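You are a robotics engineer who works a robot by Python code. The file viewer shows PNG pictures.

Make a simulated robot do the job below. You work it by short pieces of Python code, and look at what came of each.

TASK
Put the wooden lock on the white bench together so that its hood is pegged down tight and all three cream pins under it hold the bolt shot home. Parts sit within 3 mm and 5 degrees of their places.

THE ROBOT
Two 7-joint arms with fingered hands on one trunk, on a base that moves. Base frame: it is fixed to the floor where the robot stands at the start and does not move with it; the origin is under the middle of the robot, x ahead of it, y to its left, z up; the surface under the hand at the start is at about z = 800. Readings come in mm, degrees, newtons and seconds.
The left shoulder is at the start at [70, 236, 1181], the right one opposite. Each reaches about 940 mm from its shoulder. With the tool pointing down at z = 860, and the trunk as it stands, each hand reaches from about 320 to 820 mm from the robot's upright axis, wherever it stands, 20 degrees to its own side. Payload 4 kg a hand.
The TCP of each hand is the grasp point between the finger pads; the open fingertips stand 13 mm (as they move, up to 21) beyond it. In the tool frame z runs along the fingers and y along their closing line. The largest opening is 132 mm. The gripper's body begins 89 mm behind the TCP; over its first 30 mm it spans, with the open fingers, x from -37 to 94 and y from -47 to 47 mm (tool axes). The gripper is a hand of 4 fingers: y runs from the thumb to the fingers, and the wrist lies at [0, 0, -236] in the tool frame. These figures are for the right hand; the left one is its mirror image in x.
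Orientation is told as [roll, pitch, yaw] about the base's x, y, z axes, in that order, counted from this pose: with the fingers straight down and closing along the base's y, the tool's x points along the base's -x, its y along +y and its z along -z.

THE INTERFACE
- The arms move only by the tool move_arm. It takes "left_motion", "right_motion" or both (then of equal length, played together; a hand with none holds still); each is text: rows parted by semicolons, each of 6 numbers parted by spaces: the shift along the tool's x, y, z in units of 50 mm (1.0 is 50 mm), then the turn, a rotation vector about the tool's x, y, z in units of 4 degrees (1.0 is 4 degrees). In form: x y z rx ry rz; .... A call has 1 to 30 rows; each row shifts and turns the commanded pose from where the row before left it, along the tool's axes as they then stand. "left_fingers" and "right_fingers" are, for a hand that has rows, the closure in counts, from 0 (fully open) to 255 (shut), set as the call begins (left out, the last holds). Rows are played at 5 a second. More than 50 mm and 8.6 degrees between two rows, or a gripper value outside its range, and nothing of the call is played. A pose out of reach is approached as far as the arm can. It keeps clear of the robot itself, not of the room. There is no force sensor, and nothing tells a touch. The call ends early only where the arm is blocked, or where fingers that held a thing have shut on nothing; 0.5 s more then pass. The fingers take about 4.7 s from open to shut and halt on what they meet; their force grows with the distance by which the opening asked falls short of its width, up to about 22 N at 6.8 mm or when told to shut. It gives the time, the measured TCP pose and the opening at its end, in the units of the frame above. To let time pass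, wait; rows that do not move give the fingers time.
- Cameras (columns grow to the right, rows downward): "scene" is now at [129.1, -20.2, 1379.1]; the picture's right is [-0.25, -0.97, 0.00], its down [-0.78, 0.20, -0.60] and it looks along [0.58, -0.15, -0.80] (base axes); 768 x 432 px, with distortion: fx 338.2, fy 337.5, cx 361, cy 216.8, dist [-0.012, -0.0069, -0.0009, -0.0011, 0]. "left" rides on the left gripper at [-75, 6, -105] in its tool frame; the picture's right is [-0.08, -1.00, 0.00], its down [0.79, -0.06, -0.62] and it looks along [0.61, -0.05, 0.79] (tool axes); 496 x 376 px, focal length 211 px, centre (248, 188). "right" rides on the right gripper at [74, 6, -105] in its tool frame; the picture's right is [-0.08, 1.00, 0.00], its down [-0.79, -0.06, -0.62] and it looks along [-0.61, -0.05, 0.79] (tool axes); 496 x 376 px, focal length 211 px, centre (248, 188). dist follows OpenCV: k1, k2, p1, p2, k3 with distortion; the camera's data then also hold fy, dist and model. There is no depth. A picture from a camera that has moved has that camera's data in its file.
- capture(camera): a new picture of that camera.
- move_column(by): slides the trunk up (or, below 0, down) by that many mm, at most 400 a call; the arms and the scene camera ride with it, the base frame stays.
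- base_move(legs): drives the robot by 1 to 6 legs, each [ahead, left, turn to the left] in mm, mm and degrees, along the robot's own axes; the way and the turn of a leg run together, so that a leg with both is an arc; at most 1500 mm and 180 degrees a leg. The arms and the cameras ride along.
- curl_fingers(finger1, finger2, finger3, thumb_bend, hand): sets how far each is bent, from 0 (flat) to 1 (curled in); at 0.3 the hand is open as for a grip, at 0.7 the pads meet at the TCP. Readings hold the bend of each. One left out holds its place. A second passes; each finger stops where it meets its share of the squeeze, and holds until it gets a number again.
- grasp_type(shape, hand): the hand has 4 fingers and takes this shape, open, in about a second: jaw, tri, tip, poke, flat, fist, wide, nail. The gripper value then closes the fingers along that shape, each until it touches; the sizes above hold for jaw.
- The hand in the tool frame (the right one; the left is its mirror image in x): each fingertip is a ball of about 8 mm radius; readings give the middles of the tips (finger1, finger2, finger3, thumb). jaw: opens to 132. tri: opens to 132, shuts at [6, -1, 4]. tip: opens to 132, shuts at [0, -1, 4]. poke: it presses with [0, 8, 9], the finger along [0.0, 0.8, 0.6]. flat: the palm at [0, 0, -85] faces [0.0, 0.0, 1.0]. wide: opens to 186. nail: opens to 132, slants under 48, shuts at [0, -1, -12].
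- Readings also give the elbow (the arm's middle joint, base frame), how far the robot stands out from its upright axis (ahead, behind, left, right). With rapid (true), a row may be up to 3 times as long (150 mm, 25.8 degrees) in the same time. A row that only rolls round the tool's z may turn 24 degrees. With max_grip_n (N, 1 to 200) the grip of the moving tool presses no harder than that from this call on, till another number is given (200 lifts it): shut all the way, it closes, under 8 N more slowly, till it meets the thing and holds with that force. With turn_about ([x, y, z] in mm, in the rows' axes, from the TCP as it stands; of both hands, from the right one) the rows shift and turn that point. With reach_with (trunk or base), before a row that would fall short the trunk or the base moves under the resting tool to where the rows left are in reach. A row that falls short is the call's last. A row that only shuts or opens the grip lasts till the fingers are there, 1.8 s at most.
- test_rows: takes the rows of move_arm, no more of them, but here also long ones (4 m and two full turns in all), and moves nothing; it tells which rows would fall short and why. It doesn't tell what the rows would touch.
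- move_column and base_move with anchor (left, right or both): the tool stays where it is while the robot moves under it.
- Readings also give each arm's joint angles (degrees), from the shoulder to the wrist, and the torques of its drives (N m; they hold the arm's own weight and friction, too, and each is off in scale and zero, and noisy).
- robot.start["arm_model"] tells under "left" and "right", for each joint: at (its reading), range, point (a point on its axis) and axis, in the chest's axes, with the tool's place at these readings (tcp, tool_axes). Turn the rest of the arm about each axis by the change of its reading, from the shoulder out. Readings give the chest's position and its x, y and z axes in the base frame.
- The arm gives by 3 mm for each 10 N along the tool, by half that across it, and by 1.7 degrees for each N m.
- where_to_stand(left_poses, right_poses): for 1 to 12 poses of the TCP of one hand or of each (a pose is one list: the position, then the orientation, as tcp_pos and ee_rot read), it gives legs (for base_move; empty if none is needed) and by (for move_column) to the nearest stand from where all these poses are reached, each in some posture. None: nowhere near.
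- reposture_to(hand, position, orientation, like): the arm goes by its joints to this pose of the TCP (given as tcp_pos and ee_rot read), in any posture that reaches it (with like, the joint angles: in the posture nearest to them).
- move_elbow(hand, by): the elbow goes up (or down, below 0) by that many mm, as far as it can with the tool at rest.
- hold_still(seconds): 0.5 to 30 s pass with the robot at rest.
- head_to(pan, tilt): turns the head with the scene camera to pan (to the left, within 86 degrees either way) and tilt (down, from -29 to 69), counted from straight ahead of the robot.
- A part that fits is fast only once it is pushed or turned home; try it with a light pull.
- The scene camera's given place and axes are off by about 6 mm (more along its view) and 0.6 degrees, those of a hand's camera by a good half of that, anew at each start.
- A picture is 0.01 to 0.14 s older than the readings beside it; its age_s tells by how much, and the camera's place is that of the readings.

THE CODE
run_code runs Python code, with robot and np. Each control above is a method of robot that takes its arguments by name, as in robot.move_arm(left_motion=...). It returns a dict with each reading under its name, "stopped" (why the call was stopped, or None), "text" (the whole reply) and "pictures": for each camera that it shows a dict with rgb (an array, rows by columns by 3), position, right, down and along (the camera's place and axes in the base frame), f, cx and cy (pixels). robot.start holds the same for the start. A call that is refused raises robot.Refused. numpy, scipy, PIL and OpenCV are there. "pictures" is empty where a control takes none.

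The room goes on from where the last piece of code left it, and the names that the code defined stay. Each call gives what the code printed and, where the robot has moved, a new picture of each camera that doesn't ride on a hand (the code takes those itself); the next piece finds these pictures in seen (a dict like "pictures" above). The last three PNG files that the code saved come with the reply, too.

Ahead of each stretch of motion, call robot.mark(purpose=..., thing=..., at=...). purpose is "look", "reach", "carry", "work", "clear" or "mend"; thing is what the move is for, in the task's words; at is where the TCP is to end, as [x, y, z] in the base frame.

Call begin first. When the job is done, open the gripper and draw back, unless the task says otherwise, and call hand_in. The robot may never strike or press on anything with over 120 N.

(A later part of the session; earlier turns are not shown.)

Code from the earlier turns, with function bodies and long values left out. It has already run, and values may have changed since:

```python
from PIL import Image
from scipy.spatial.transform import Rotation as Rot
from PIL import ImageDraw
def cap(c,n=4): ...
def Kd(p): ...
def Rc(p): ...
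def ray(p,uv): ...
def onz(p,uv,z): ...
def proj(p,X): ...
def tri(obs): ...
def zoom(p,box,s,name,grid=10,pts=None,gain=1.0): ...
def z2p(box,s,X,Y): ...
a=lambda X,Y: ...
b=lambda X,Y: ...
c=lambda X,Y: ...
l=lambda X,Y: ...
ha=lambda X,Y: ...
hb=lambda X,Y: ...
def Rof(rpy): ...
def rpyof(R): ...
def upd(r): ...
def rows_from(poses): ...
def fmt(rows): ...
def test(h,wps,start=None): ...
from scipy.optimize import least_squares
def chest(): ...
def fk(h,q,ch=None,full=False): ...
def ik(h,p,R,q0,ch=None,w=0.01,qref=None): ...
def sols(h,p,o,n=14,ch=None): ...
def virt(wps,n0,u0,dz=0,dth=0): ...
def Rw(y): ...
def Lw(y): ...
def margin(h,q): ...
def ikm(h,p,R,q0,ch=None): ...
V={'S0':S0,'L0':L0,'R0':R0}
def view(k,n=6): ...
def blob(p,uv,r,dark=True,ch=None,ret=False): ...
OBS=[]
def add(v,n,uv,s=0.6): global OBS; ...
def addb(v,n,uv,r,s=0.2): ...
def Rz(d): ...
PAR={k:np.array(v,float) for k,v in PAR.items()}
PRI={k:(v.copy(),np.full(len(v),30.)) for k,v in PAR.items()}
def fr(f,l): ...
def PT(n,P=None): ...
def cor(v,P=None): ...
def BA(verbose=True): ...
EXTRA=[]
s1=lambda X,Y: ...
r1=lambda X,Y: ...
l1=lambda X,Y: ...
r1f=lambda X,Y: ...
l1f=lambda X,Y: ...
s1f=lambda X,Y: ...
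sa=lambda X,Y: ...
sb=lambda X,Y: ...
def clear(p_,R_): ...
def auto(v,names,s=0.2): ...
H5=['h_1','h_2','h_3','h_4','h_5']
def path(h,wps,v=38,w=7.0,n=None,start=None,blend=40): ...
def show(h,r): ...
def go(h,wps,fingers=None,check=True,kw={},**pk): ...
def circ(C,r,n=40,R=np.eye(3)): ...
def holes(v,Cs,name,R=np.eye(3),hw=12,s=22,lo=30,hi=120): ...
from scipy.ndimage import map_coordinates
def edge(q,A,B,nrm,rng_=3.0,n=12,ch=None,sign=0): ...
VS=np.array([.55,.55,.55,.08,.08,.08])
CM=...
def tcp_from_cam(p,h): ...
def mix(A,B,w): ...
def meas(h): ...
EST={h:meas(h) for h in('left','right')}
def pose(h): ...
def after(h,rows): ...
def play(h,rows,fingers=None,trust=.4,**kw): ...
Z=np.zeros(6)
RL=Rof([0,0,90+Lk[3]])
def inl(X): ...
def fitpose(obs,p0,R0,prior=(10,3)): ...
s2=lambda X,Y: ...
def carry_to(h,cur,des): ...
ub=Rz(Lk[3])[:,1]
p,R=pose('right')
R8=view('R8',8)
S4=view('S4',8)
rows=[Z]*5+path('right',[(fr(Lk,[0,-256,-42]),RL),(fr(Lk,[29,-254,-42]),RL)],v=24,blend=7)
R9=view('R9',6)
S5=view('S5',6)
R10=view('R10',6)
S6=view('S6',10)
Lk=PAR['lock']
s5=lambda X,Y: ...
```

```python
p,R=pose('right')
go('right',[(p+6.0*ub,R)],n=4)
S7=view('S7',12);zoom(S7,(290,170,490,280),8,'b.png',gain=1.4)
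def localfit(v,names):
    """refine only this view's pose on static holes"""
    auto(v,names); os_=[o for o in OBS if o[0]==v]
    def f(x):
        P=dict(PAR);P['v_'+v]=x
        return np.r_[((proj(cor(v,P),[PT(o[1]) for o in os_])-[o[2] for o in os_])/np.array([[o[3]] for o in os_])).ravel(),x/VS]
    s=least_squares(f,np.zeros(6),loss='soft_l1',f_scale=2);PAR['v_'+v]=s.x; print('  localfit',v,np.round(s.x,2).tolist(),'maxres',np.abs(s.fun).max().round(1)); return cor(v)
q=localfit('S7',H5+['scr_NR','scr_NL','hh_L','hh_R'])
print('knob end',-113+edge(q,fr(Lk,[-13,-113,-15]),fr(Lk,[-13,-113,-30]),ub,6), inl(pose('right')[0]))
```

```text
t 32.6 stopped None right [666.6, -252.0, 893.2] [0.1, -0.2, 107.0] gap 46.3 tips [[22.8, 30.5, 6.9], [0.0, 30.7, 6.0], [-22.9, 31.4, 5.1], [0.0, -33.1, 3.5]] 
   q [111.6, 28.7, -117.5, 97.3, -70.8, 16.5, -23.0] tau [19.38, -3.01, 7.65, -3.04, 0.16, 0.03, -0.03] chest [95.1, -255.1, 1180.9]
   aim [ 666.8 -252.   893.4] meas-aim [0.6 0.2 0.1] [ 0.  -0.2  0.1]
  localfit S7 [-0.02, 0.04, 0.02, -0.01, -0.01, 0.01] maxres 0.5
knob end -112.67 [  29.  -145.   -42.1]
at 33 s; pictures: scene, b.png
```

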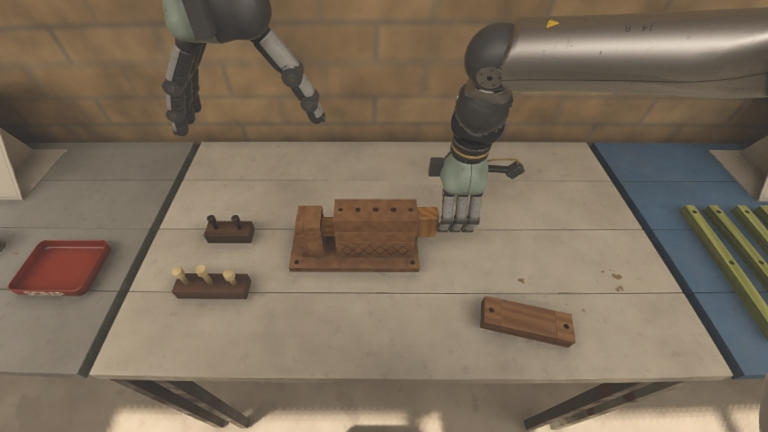

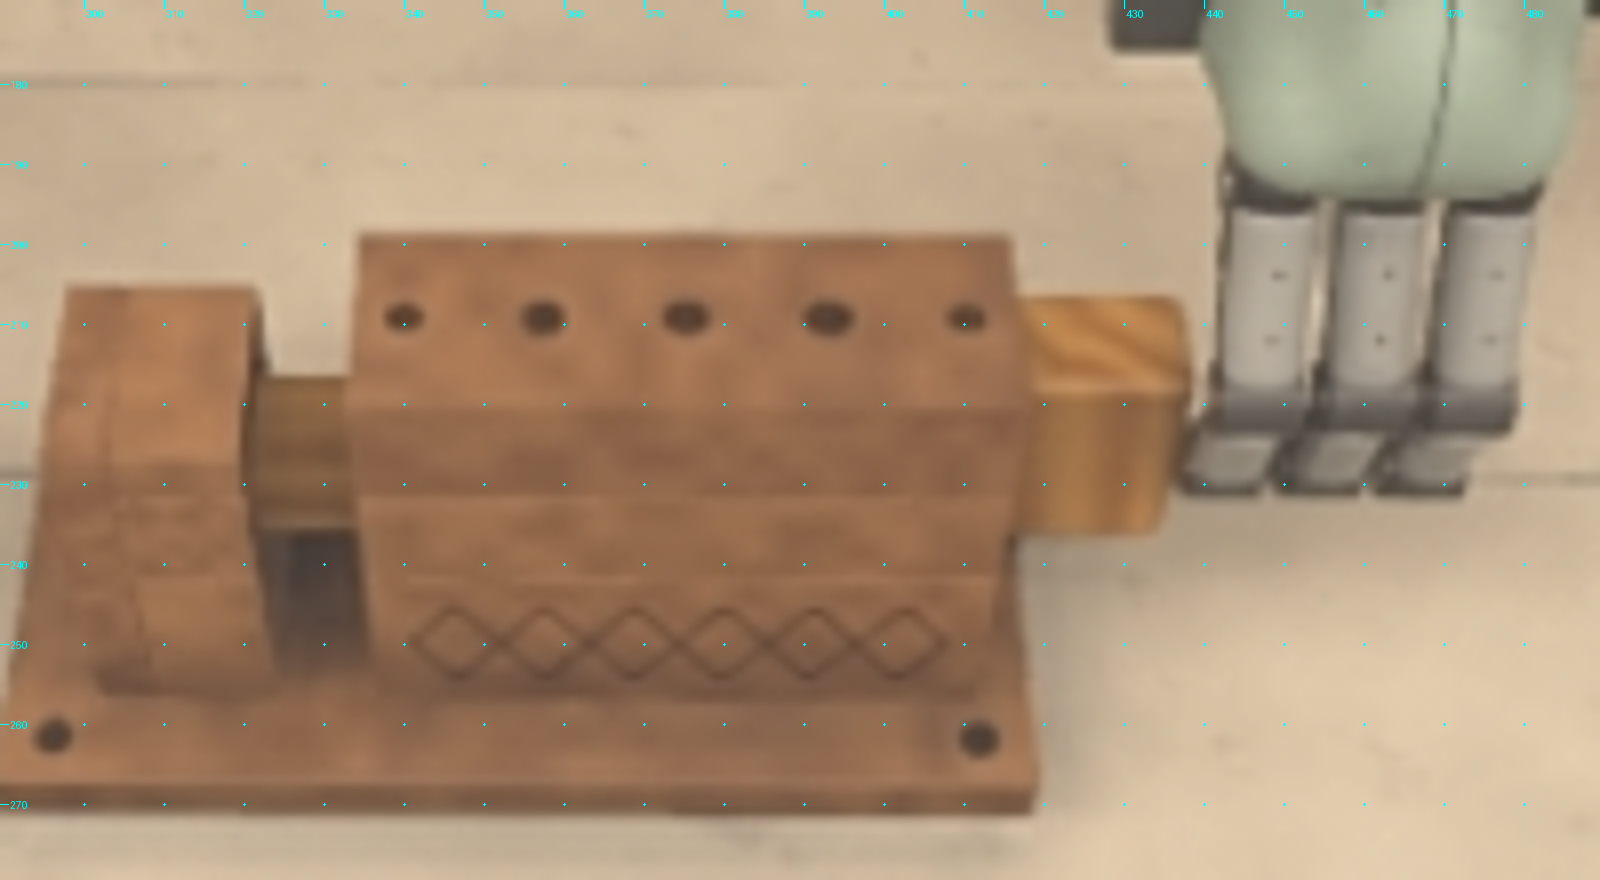

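```python
p,R=pose('right')
rows=rows_from([(p,R),(p+.6*ub,R),(p+1.2*ub,R)])
play('right',rows,trust=0)
S8=view('S8',12)
q=localfit('S8',H5+['scr_NR','scr_NL','hh_L','hh_R'])
print('knob end',-113+edge(q,fr(Lk,[-13,-113,-15]),fr(Lk,[-13,-113,-30]),ub,6), inl(pose('right')[0]))
for n in ['pin_L','pin_M','pin_R','peg_L','peg_R']: print(n,PT(n),inl(PT(n)))
print(pose('left')[0],inl(PAR['hood'][:3]))
```

```text
t 33.2 stopped None right [666.3, -251.9, 893.5] [0.1, -0.2, 107.0] gap 45.5 tips [[22.8, 30.5, 6.9], [0.0, 30.7, 6.0], [-23.7, 32.1, 7.1], [0.0, -33.1, 3.5]] 
   q [111.6, 28.6, -117.4, 97.2, -70.8, 16.6, -23.0] tau [19.65, -3.83, 8.09, -3.13, 0.36, 0.08, 0.07] chest [95.1, -255.4, 1180.9]
   aim [ 666.7 -250.7  893.4] meas-aim [-0.1 -0.9  0. ] [ 0.  -0.1  0.1]
  localfit S8 [0.02, 0.05, 0.08, -0.01, -0.01, 0.01] maxres 0.5
knob end -112.44 [  29.  -143.8  -42.1]
pin_L [410.  191.4 870.7] [-89.3 353.6 -64.8]
pin_M [422.9 148.4 877.8] [-89.4 308.6 -57.7]
pin_R [435.8 105.3 863.9] [-89.5 263.6 -71.6]
peg_L [539.1 208.6 863.3] [ 39.2 332.8 -72.2]
peg_R [553.4 161.4 863.3] [ 39.4 283.5 -72.2]
[ 498.5    6.8 1170.8] [-155.8 -265.9 -107.9]
at 33 s; pictures: scene
```

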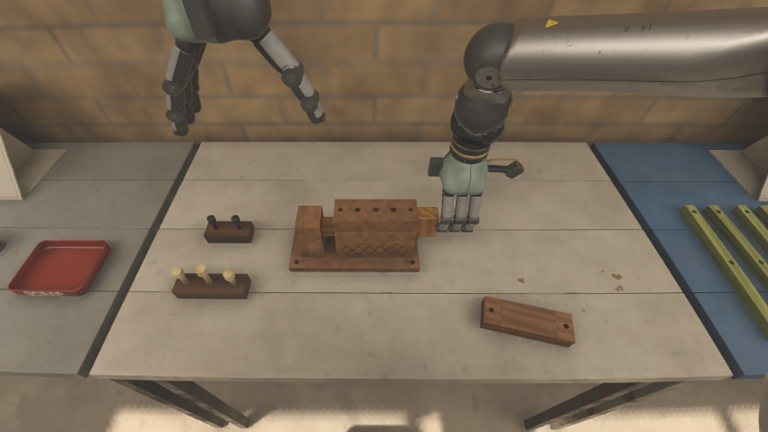

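```python
def play2(rl,rr,fl=None,fr_=None,trust=.4,**kw):
    k=dict(left_motion=fmt(rl),right_motion=fmt(rr))
    t=robot.test_rows(**k)['text']
    if 'short' in t: print(t); raise RuntimeError('short')
    if fl is not None:k['left_fingers']=fl
    if fr_ is not None:k['right_fingers']=fr_
    pr={'left':after('left',rl),'right':after('right',rr)}
    r=upd(robot.move_arm(**k,**kw))
    for h in pr:
        show(h,r); m=meas(h); print('   aim',pr[h][0],'meas-aim',m[0]-pr[h][0],rpyof(m[1])-rpyof(pr[h][1])); EST[h]=m if r['stopped'] else mix(pr[h],m,trust)
RH=Rof([0,0,90+PAR['hood'][3]]); RL=Rof([0,0,90+Lk[3]])
hov=PAR['hood'][:3].copy();hov[2]=995
p,R=pose('right')
rr=path('right',[(p-45*ub+[0,0,10],R),(hov,RH)],n=17,blend=25)
rl=path('left',[(PT('pin_M')+[0,0,110],Rof([0,0,100])),(PT('pin_M')+[0,0,42],RL)],n=17)
print(np.abs(np.array(rl)).max(0)*[50,50,50,4,4,4]); print(robot.test_rows(left_motion=fmt(rl),right_motion=fmt(rr))['text'])
```

```text
[11.  12.9 28.3  0.   0.   6.7]
every row is in reach
left fingertips at the last pose, as now bent (base frame): [[344.0, 149.0, 916.0], [351.0, 127.0, 916.0], [358.0, 105.0, 916.0], [495.0, 170.0, 917.0]]
right fingertips at the last pose, as now bent (base frame): [[494.0, -444.0, 989.0], [493.0, -421.0, 989.0], [491.0, -398.0, 989.0], [557.0, -418.0, 991.0]]
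at 33 s; pictures: scene
```

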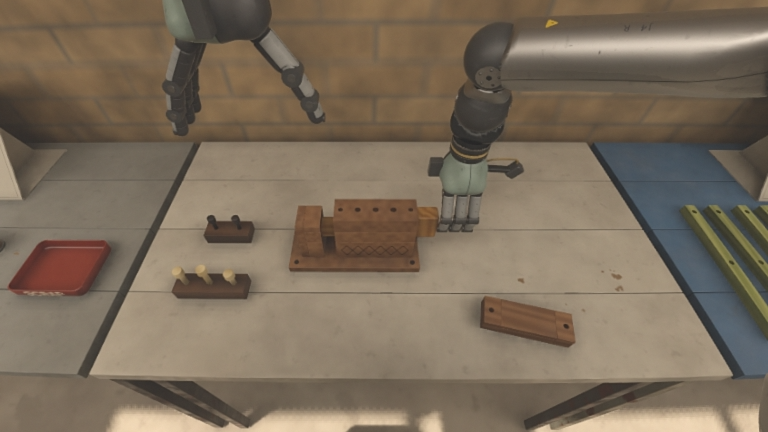

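```python
robot.mark(purpose='reach',thing='long cream pin',at=(PT('pin_M')+[0,0,-2]).tolist())
r=upd(robot.grasp_type(shape='tip',hand='left')); show('left',r)
play2(rl,rr,fl=172,fr_=100)
L3=view('L3',12);R11=view('R11',8);S9=view('S9',8)
zoom(L3,(0,0,496,376),3,'a.png',grid=0,gain=1.2); zoom(R11,(0,0,496,376),3,'b.png',grid=0)
```

```text
t 34.1 stopped None left [498.3, 6.5, 1171.1] [0.1, 0.1, 17.0] gap 131.7 tips [[-23.2, 102.0, -12.0], [-0.5, 74.1, 5.0], [22.5, 102.1, -12.4], [-0.2, -75.7, 4.2]] 
   q [148.0, 23.5, -116.1, 100.1, -83.8, 51.0, -113.2] tau [16.92, -1.05, 5.1, -5.27, -0.03, -0.06, 0.06] chest [95.2, -255.4, 1180.9]
t 38.6 stopped None left [422.8, 147.4, 921.1] [0.2, 0.2, 106.9] gap 43.0 tips [[-23.1, 98.8, -9.0], [0.2, 29.2, 5.3], [23.2, 98.6, -7.8], [-0.7, -31.2, 3.2]] 
   q [132.5, 52.6, -133.9, 125.1, -69.4, 15.5, -24.6] tau [16.55, -5.6, 6.77, -1.64, -0.08, -0.04, 0.08] chest [92.7, -255.9, 1180.8]
   aim [422.9 148.4 919.8] meas-aim [-0.2 -1.3  0.9] [0.2 0.2 0.1]
t 38.6 stopped None right [523.5, -419.6, 994.3] [-0.3, 0.0, 93.1] gap 79.2 tips [[23.1, 48.6, 6.1], [-0.9, 47.6, 6.3], [-23.4, 47.2, 5.3], [0.3, -50.1, 4.2]] 
   q [145.7, 59.1, -127.1, 138.9, -78.8, 26.2, -2.6] tau [10.04, -9.93, 5.83, -3.86, 0.08, -0.06, -0.04] chest [92.7, -255.9, 1180.8]
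   aim [ 524.9 -420.9  995. ] meas-aim [-1.5  1.5 -0.7] [-0.3 -0.   0.1]
at 39 s; pictures: scene, a.png, b.png
```

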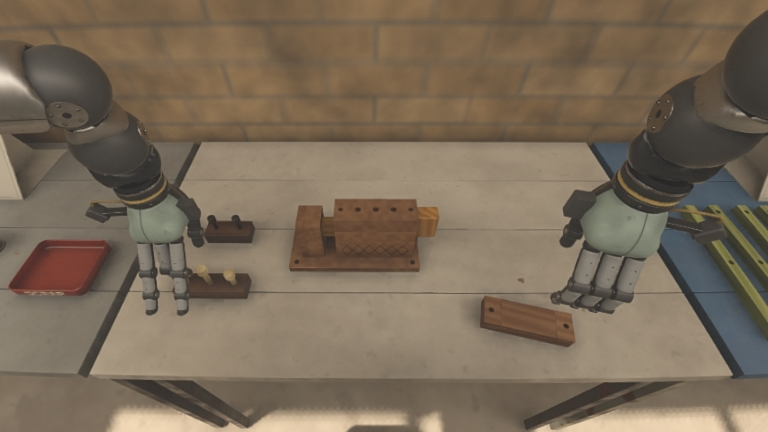

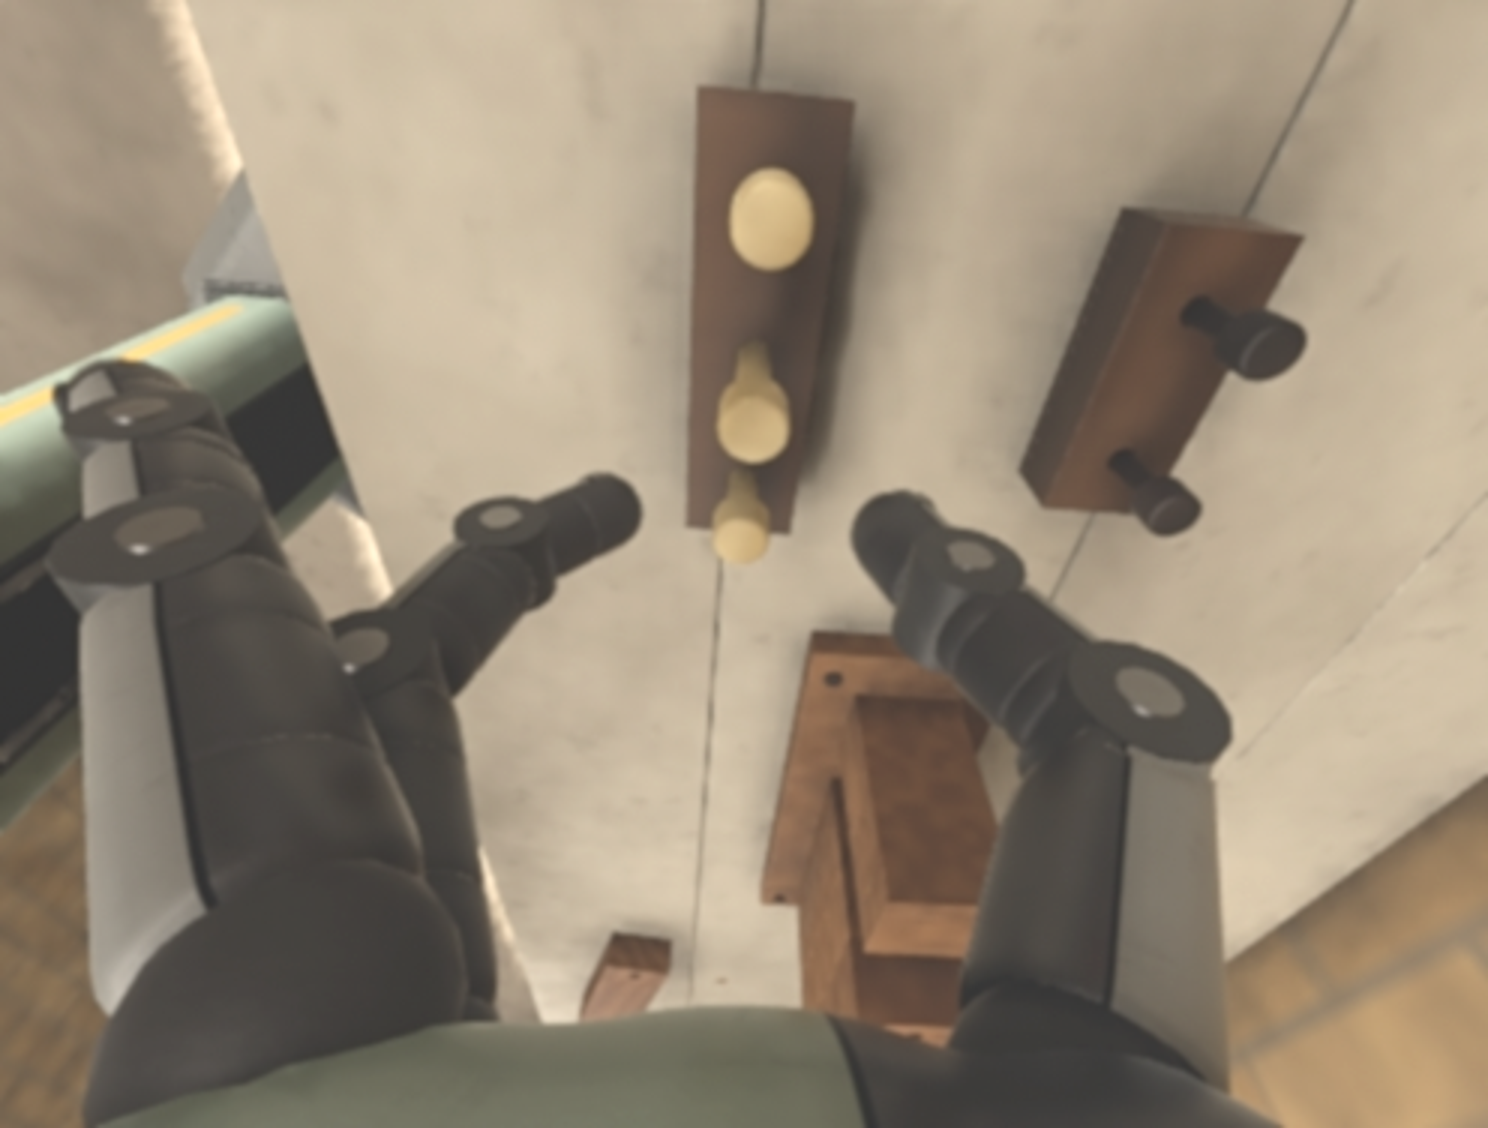

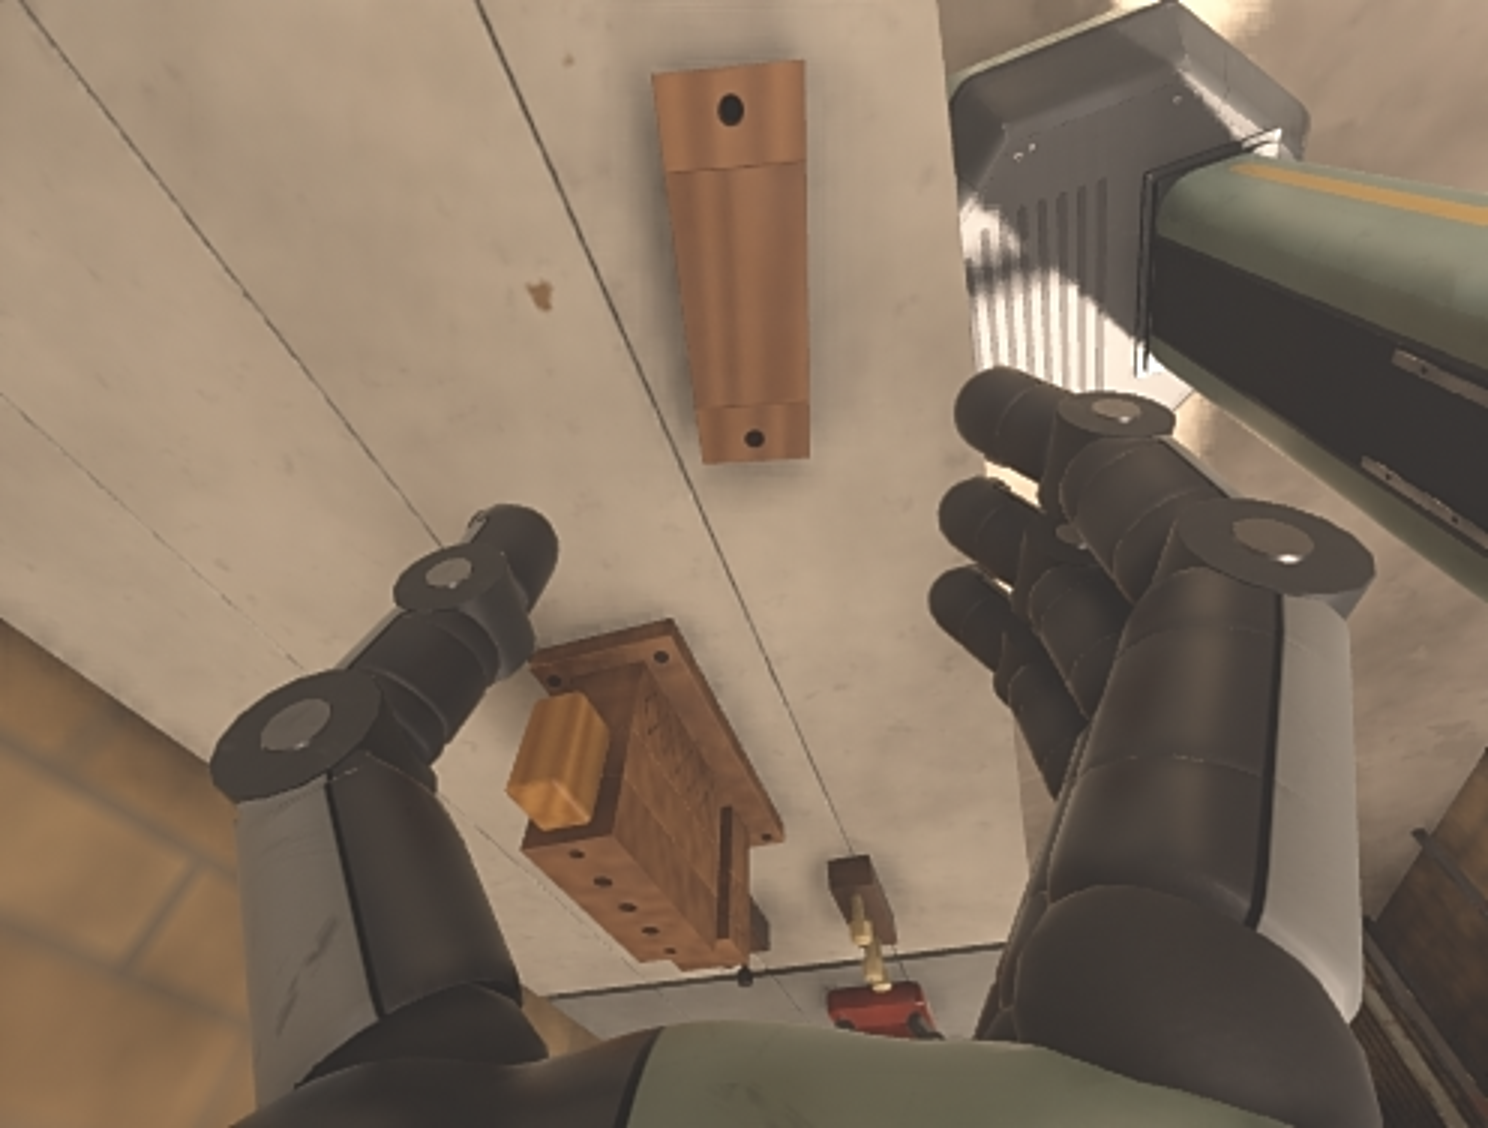

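```python
auto('R11',['hh_L','hh_R','scr_NR','h_5','h_4','h_3','h_2'],.25)
for n,xy in dict(hood_FRt=(651,74),hood_NRt=(805,59),hood_FLt=(702,465),hood_NLt=(810,458),top_FR=(520,849)).items(): add('R11',n,r1f(*xy),.5)
auto('L3',['scr_NL'],.25); auto('S9',H5+['scr_NR','scr_NL','hh_L','hh_R'])
for n,xy in dict(prack_NLt=(698,86),prack_FLt=(856,101),prack_NRt=(686,527),prack_FRt=(791,534),grack_FLt=(1305,236),grack_NLb=(1121,207),grack_NRb=(1018,470),grack_NRt=(1043,507),scr_NR=(779,897),hood_NLb=(613,933),hood_FLb=(671,939)).items(): add('L3',n,r1f(*xy),.5)
BA();Lk=PAR['lock']
def overlay(q,box,s,name,lines,gain=1.2):
    zoom(q,box,s,name,gain=gain); I=Image.open(name); d=ImageDraw.Draw(I)
    for X,col in lines: d.line([tuple(x) for x in (proj(q,X)-box[:2]+.5)*s],fill=col)
    I.save(name)
q=cor('L3'); ls=[]
for n in('pin_L','pin_M','pin_R'): ls+=[(circ(PT(n),9.5),'lime'),(circ(PT(n)-[0,0,13],9.5),'red'),(circ(np.r_[PT(n)[:2],PAR['prack'][2]],5),'cyan')]
for n in('peg_L','peg_R'): ls+=[(circ(PT(n),8),'lime'),(circ(PT(n)-[0,0,13],8),'red'),(circ(np.r_[PT(n)[:2],PAR['grack'][2]],4),'cyan')]
overlay(q,(215,45,295,195),8,'a.png',ls);overlay(q,(335,60,445,190),8,'b.png',ls,1.6)
```

```text
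cost 62.5 n 282
lock [597.82, -120.92, 935.31, 16.66] +- [0.4, 0.4, 1.9, 0.1]
ld [31.93, 62.83, 74.78, 25.76] +- [0.1, 0.1, 0.2, 0.1]
scr [37.8, -74.95, 154.2, -115.93] +- [0.1, 0.2, 0.3, 0.2]
keep [99.77, 144.31, -18.46] +- [0.3, 0.4, 0.4]
chn [12.31, -33.96, -64.49] +- [0.2, 0.4, 1.0]
table [801.09] +- [1.9]
hood [524.6, -420.69, 827.28, 2.88] +- [0.5, 0.5, 1.9, 0.1]
hd [74.56, 25.71] +- [0.2, 0.2]
bolt [745.82, -228.96, 830.49, 25.16] +- [0.5, 0.5, 1.9, 0.2]
bd [11.78, -76.11, -113.64, 13.1, 25.96, 122.89] +- [0.5, 0.6, 0.5, 0.4, 0.6, 0.7]
prack [423.51, 149.42, 828.05, 16.64] +- [0.6, 0.6, 2.0, 0.2]
pr [45.01, 66.15, 19.61, 42.5, 49.58, 35.58] +- [0.4, 0.3, 0.2, 1.2, 1.1, 1.2]
grack [547.2, 186.23, 828.43, 16.83] +- [0.7, 0.7, 2.0, 0.3]
gr [24.72, 46.3, 19.45, 34.31] +- [0.4, 0.2, 0.3, 0.9]
spot [615.9, -416.82] +- [0.7, 0.7]
c_scene [-3.2, -1.59, -11.02, -0.25, -0.34, 0.12] +- [1.0, 1.5, 1.6, 0.1, 0.1, 0.1]
c_left [0.6, 0.61, 3.49, 0.05, -0.21, -0.13] +- [0.7, 1.2, 1.6, 0.1, 0.1, 0.1]
c_right [1.4, -1.52, 1.14, 0.03, -0.28, -0.08] +- [0.6, 1.2, 1.5, 0.1, 0.1, 0.1]
stand0 [-0.1, 1.33, -0.07] +- [0.7, 0.8, 0.1]
at 39 s; pictures: a.png, b.png
```

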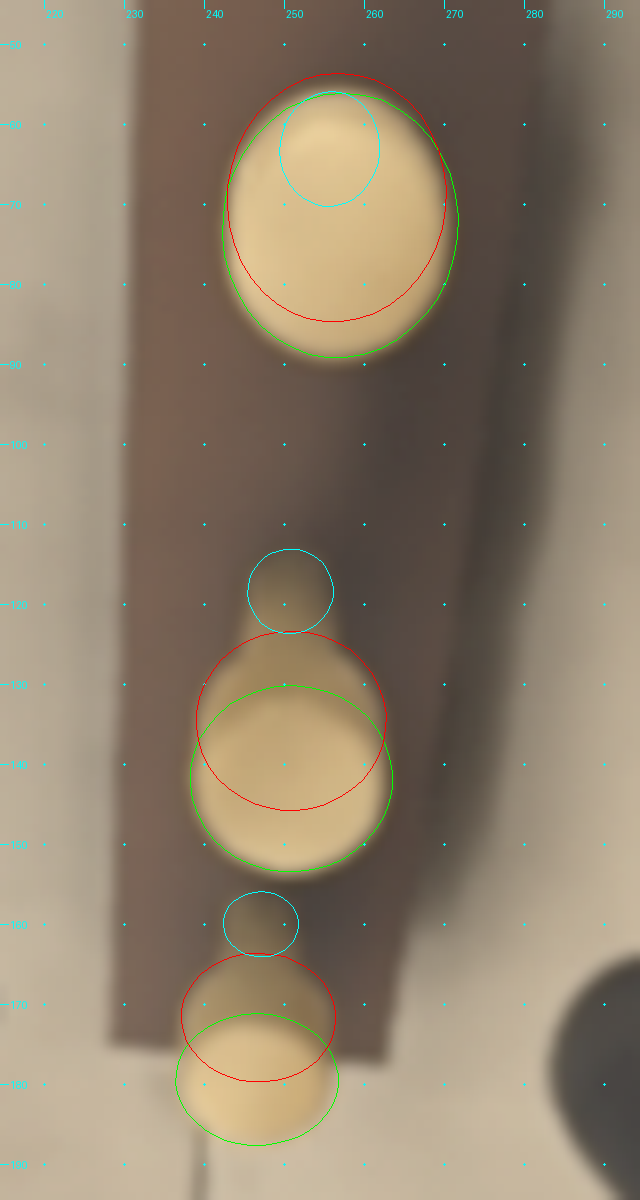

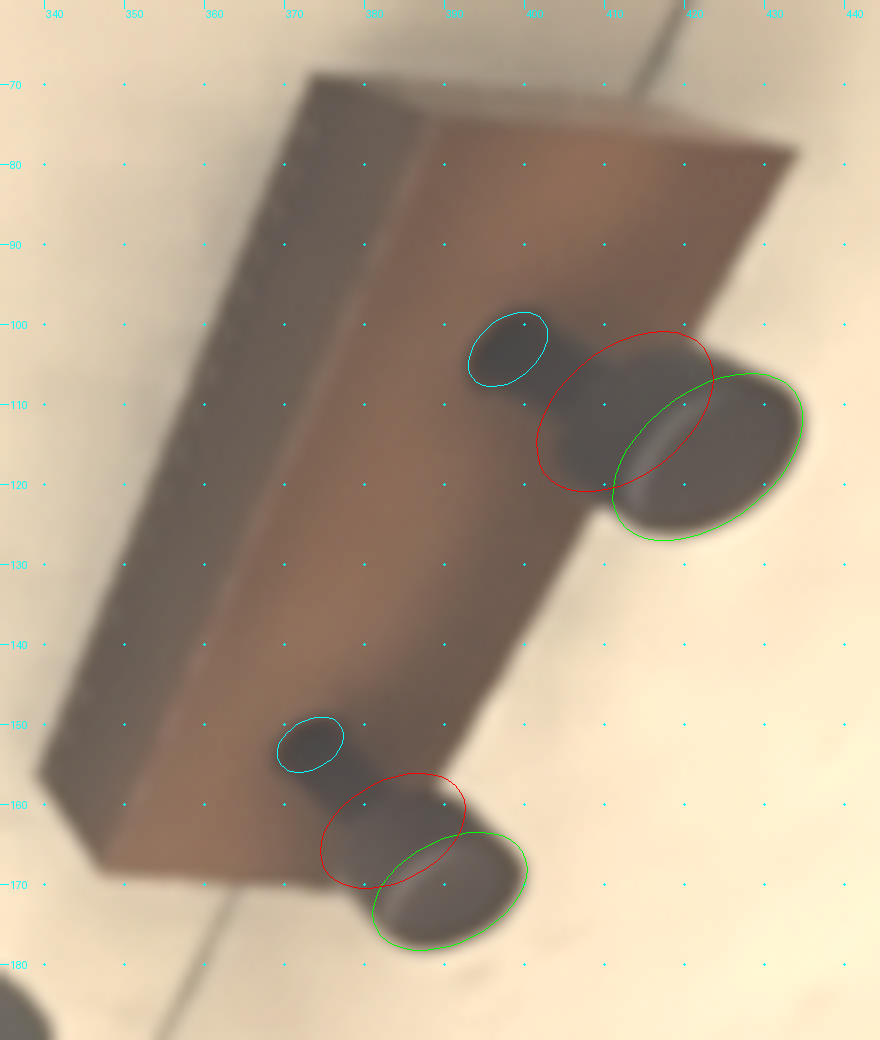

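```python
def sph(q,C,r,t):
    d=C-q['position'];D=np.linalg.norm(d);d=d/D
    e1=q['right']-d*(d@q['right']);e1/=np.linalg.norm(e1);e2=np.cross(d,e1)
    return C+(np.asarray(r)/np.sqrt(1-(np.asarray(r)/D)**2)).reshape(-1,1)*(np.cos(t)[:,None]*e1+np.sin(t)[:,None]*e2)
def tipW(v,l_):
    p=V[v];P_,R=tcp_from_cam(p,p['cam']); return P_+R@np.array(l_,float)
tt=np.linspace(0,2*np.pi,40)
for v,nm,box in[('L3','a.png',(150,130,350,230)),('R11','b.png',(130,100,400,230)),('L1','c.png',(70,100,420,230))]:
    q=cor(v);overlay(q,box,1500//(box[2]-box[0]),nm,[(sph(q,tipW(v,l_),8.5,tt),'lime') for l_ in V[v]['st'][V[v]['cam']+'_fingertips']],1.5)
```

```text
at 39 s; pictures: a.png, b.png, c.png
```

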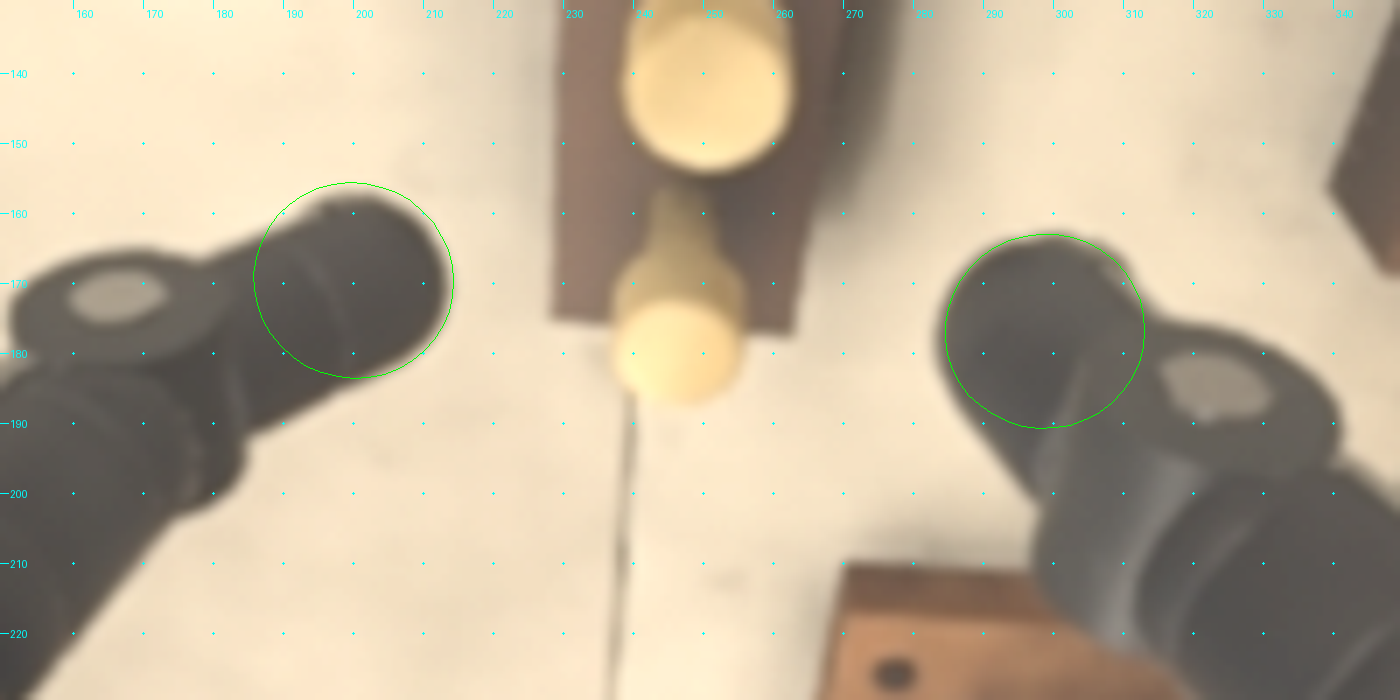

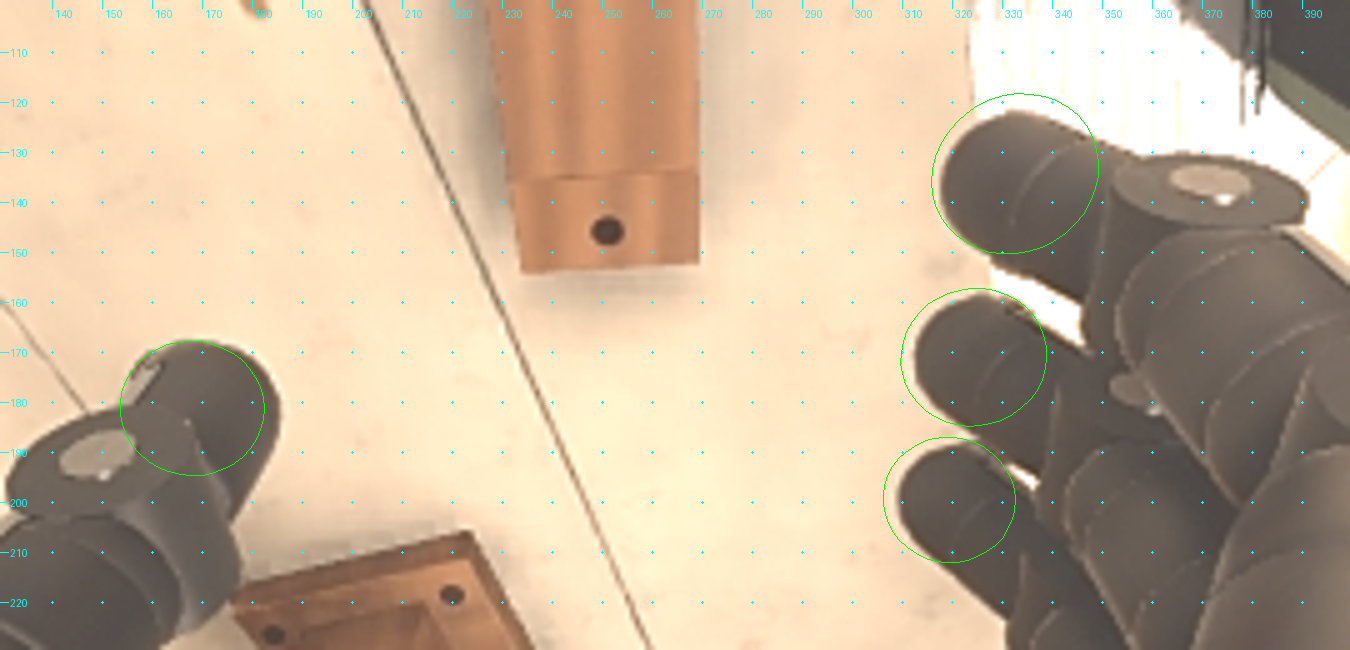

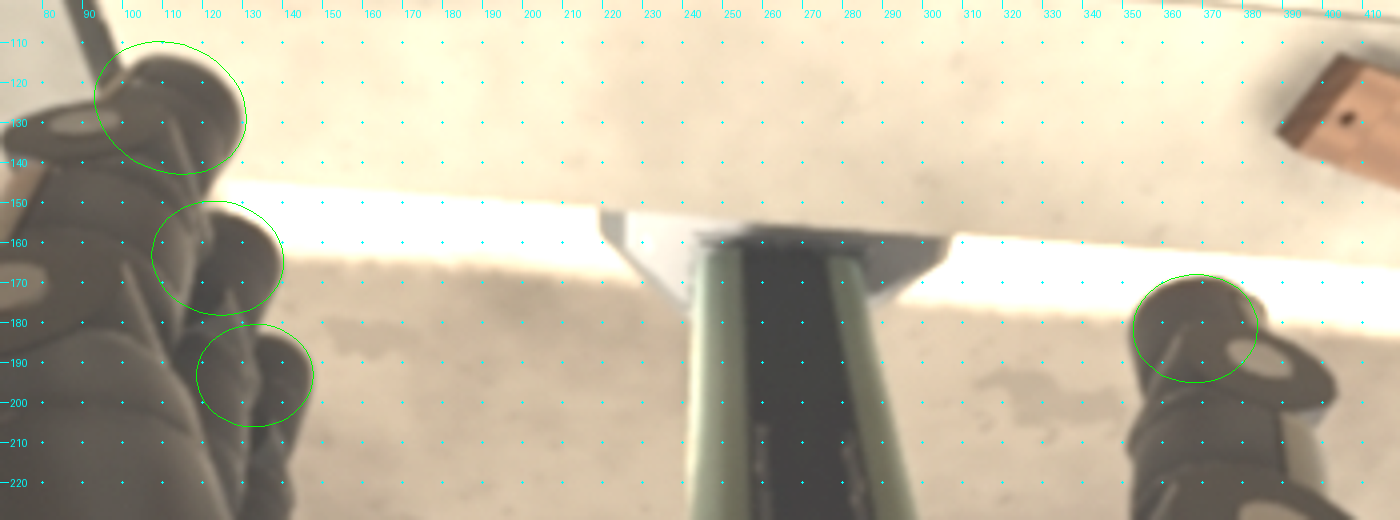

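```python
TIPE=[]
def tipedges(v,l_,r,a0,a1):
    q=cor(v);g=q['rgb'].astype(float).mean(2);C=tipW(v,l_);out=[]
    rs=np.linspace(r-2.5,r+2.5,51)
    for t in np.radians(np.linspace(a0,a1,6)):
        uv=proj(q,sph(q,C,rs,np.full(51,t)));d=np.gradient(map_coordinates(g,[uv[:,1],uv[:,0]],order=3));out.append(uv[d.argmax()])
    TIPE.append((v,np.array(l_,float),int(r>8.5),np.array(out)))
ft=lambda v:V[v]['st'][V[v]['cam']+'_fingertips']
tipedges('L3',ft('L3')[1],8,-80,50);tipedges('L3',ft('L3')[3],9.2,150,270)
tipedges('L1',[-23,74,5],8,-85,10);tipedges('L1',[0,74,5],8,-70,10);tipedges('L1',[23,74,5],8,-60,10);tipedges('L1',[0,-75.7,4],9.2,180,270)
tipedges('R1',[0,-75.7,4],9.2,-90,0);tipedges('R2',[23,74,5],8,170,265);tipedges('R2',[0,74,5],8,170,250);tipedges('R2',[-23,74,5],8,170,250)
for v in('R11','R9'):
    tipedges(v,ft(v)[3],9.2,-90,20)
    for i in range(2): tipedges(v,ft(v)[i],8,140,260)
PAR['tipr']=np.array([8,9.2]);PRI['tipr']=(np.array([8,9.2]),np.array([.5,.5]))
def tipres(P):
    out=[]
    for v,l_,th_,uv in TIPE:
        p=V[v];h=p['cam'];c_=P['c_'+h];R=CM[h][1];o=CM[h][0]+R@c_[:3];R=R@Rot.from_rotvec(c_[3:],degrees=True).as_matrix()
        d=np.c_[(uv-[p['cx'],p['cy']])/p['f'],np.ones(len(uv))]@R.T;d/=np.linalg.norm(d,axis=1)[:,None]
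        out.append((np.linalg.norm(np.cross(d,l_-o),axis=1)-P['tipr'][th_])/1.0)
    return np.concatenate(out)
EXTRA[:]=[tipres];BA();Lk=PAR['lock'];print(np.round(tipres(PAR),1).reshape(-1,6))
```

```text
cost 73.5 n 282
lock [598.25, -120.79, 935.31, 16.73] +- [0.3, 0.3, 0.5, 0.1]
ld [31.99, 62.96, 74.94, 25.82] +- [0.1, 0.1, 0.2, 0.1]
scr [37.87, -75.14, 154.39, -116.06] +- [0.1, 0.2, 0.2, 0.2]
keep [99.93, 144.56, -18.47] +- [0.3, 0.4, 0.4]
chn [12.34, -33.93, -64.61] +- [0.2, 0.4, 1.0]
table [800.93] +- [0.7]
hood [525.22, -421.24, 827.16, 2.95] +- [0.4, 0.4, 0.6, 0.1]
hd [74.69, 25.74] +- [0.2, 0.2]
bolt [746.7, -228.96, 830.46, 25.22] +- [0.4, 0.4, 0.7, 0.2]
bd [11.81, -76.28, -113.89, 13.12, 25.96, 123.17] +- [0.5, 0.6, 0.5, 0.4, 0.6, 0.7]
prack [423.36, 149.69, 827.88, 16.72] +- [0.5, 0.5, 0.8, 0.2]
pr [45.06, 66.22, 19.63, 42.51, 49.6, 35.56] +- [0.4, 0.2, 0.2, 1.2, 1.1, 1.2]
grack [547.17, 186.67, 828.3, 16.91] +- [0.6, 0.5, 0.8, 0.2]
gr [24.74, 46.36, 19.47, 34.38] +- [0.4, 0.2, 0.3, 0.9]
spot [616.69, -417.28] +- [0.6, 0.6]
c_scene [-3.2, -1.49, -11.9, -0.21, -0.34, 0.07] +- [0.9, 1.0, 0.7, 0.1, 0.1, 0.1]
c_left [0.08, 0.23, 3.19, 0.02, -0.15, -0.16] +- [0.4, 0.4, 0.6, 0.1, 0.1, 0.1]
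c_right [0.34, -1.79, 0.47, -0.0, -0.22, -0.11] +- [0.3, 0.3, 0.6, 0.1, 0.1, 0.1]
stand0 [0.06, 1.38, -0.05] +- [0.6, 0.7, 0.1]
tipr [7.66, 9.28] +- [0.3, 0.3]
[[ 0.4  0.2  0.1  0.   0.1 -0.1]
 [ 0.1  0.2 -0.1 -0.2 -0.4 -0.4]
 [ 0.1  0.1  0.1  0.1  0.   0. ]
 [ 0.  -0.1 -0.   0.1 -0.  -0.1]
 [ 0.1  0.   0.  -0.1 -0.2 -0.2]
 [-0.2 -0.3 -0.3 -0.4 -0.6 -0.5]
 [ 1.1 -0.2 -0.   0.2  0.3  0.4]
 [ 0.4  0.3  0.4  0.3  0.2 -0. ]
 [ 0.4  0.2  0.3  0.3  0.2  0.1]
 [ 0.4  0.3  0.5  0.3  0.3  0.1]
 [-0.4 -0.5 -0.1  0.1  0.4  0.8]
 [ 0.7  0.6  0.4  0.2 -0.1 -0.2]
 [-0.3 -0.1 -0.1  0.1  0.2  0.1]
 [ 0.4  0.1  0.1  0.2  0.3  0.2]
 [-0.8 -0.9 -1.3 -1.2 -1.  -0.9]
 [-0.1 -0.2 -0.4 -0.5 -0.6 -0.6]]
at 39 s; pictures: none, as the robot has not moved
```

```python
RL=Rof([0,0,90+Lk[3]]);ub=Rz(Lk[3])[:,1];ua=Rz(Lk[3])[:,0]
tp=PT('pin_M')-.4*ua-.3*ub+[0,0,-2.5]
go('left',[(tp,RL)],n=5)
L4=view('L4',8);q=cor('L4');ls=[]
for n in('pin_L','pin_M','pin_R'): ls+=[(circ(PT(n),9),'lime'),(circ(PT(n)-[0,0,13],9),'red')]
ls+=[(sph(q,tipW('L4',l_),8.5,tt),'cyan') for l_ in ft('L4')[1::2]]
overlay(q,(170,50,330,240),6,'a.png',ls)
```

```text
t 40.0 stopped None left [421.8, 149.1, 876.4] [-0.2, 0.1, 106.8] gap 43.0 tips [[-23.1, 98.8, -9.0], [0.2, 29.2, 5.3], [23.2, 98.6, -7.8], [-0.7, -31.2, 3.2]] 
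   q [122.8, 54.5, -130.3, 124.0, -69.2, 8.2, -25.9] tau [16.08, -4.56, 6.92, -1.29, 0.15, -0.06, -0.01] chest [92.8, -255.7, 1180.6]
   aim [423.1 149.3 875. ] meas-aim [-1.1 -0.1  0.4] [-0.1  0.1  0. ]
at 40 s; pictures: scene, a.png
```

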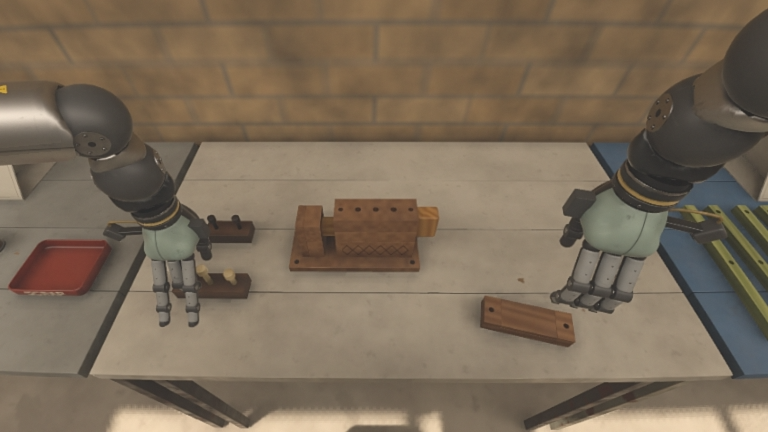

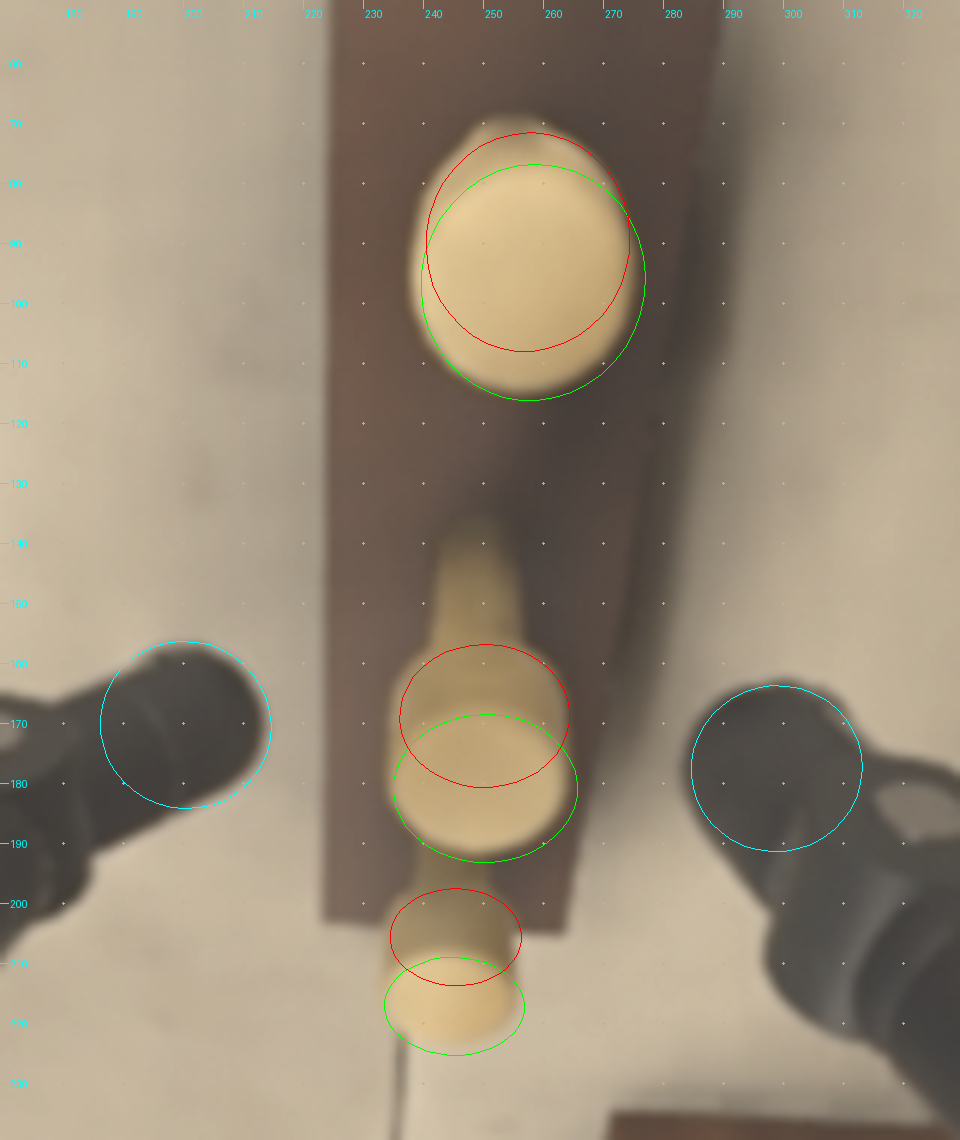

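```python
play('left',[Z],fingers=255,max_grip_n=10)
L5=view('L5',8);zoom(L5,(170,100,330,240),7,'a.png',gain=1.2)
```

```text
t 42.1 stopped None left [421.7, 149.1, 876.4] [-0.2, 0.1, 106.8] gap 15.4 tips [[-22.8, 92.8, -3.3], [1.0, 12.1, 4.8], [22.8, 91.9, -4.3], [-0.4, -17.7, 3.3]] 
   q [122.8, 54.5, -130.3, 124.0, -69.2, 8.1, -25.9] tau [16.31, -5.21, 6.96, -1.22, 0.06, -0.04, 0.03] chest [92.7, -255.9, 1180.5]
   aim [422.6 149.2 875.1] meas-aim [-0.8 -0.1  0.2] [-0.1  0.1  0. ]
at 42 s; pictures: scene, a.png
```

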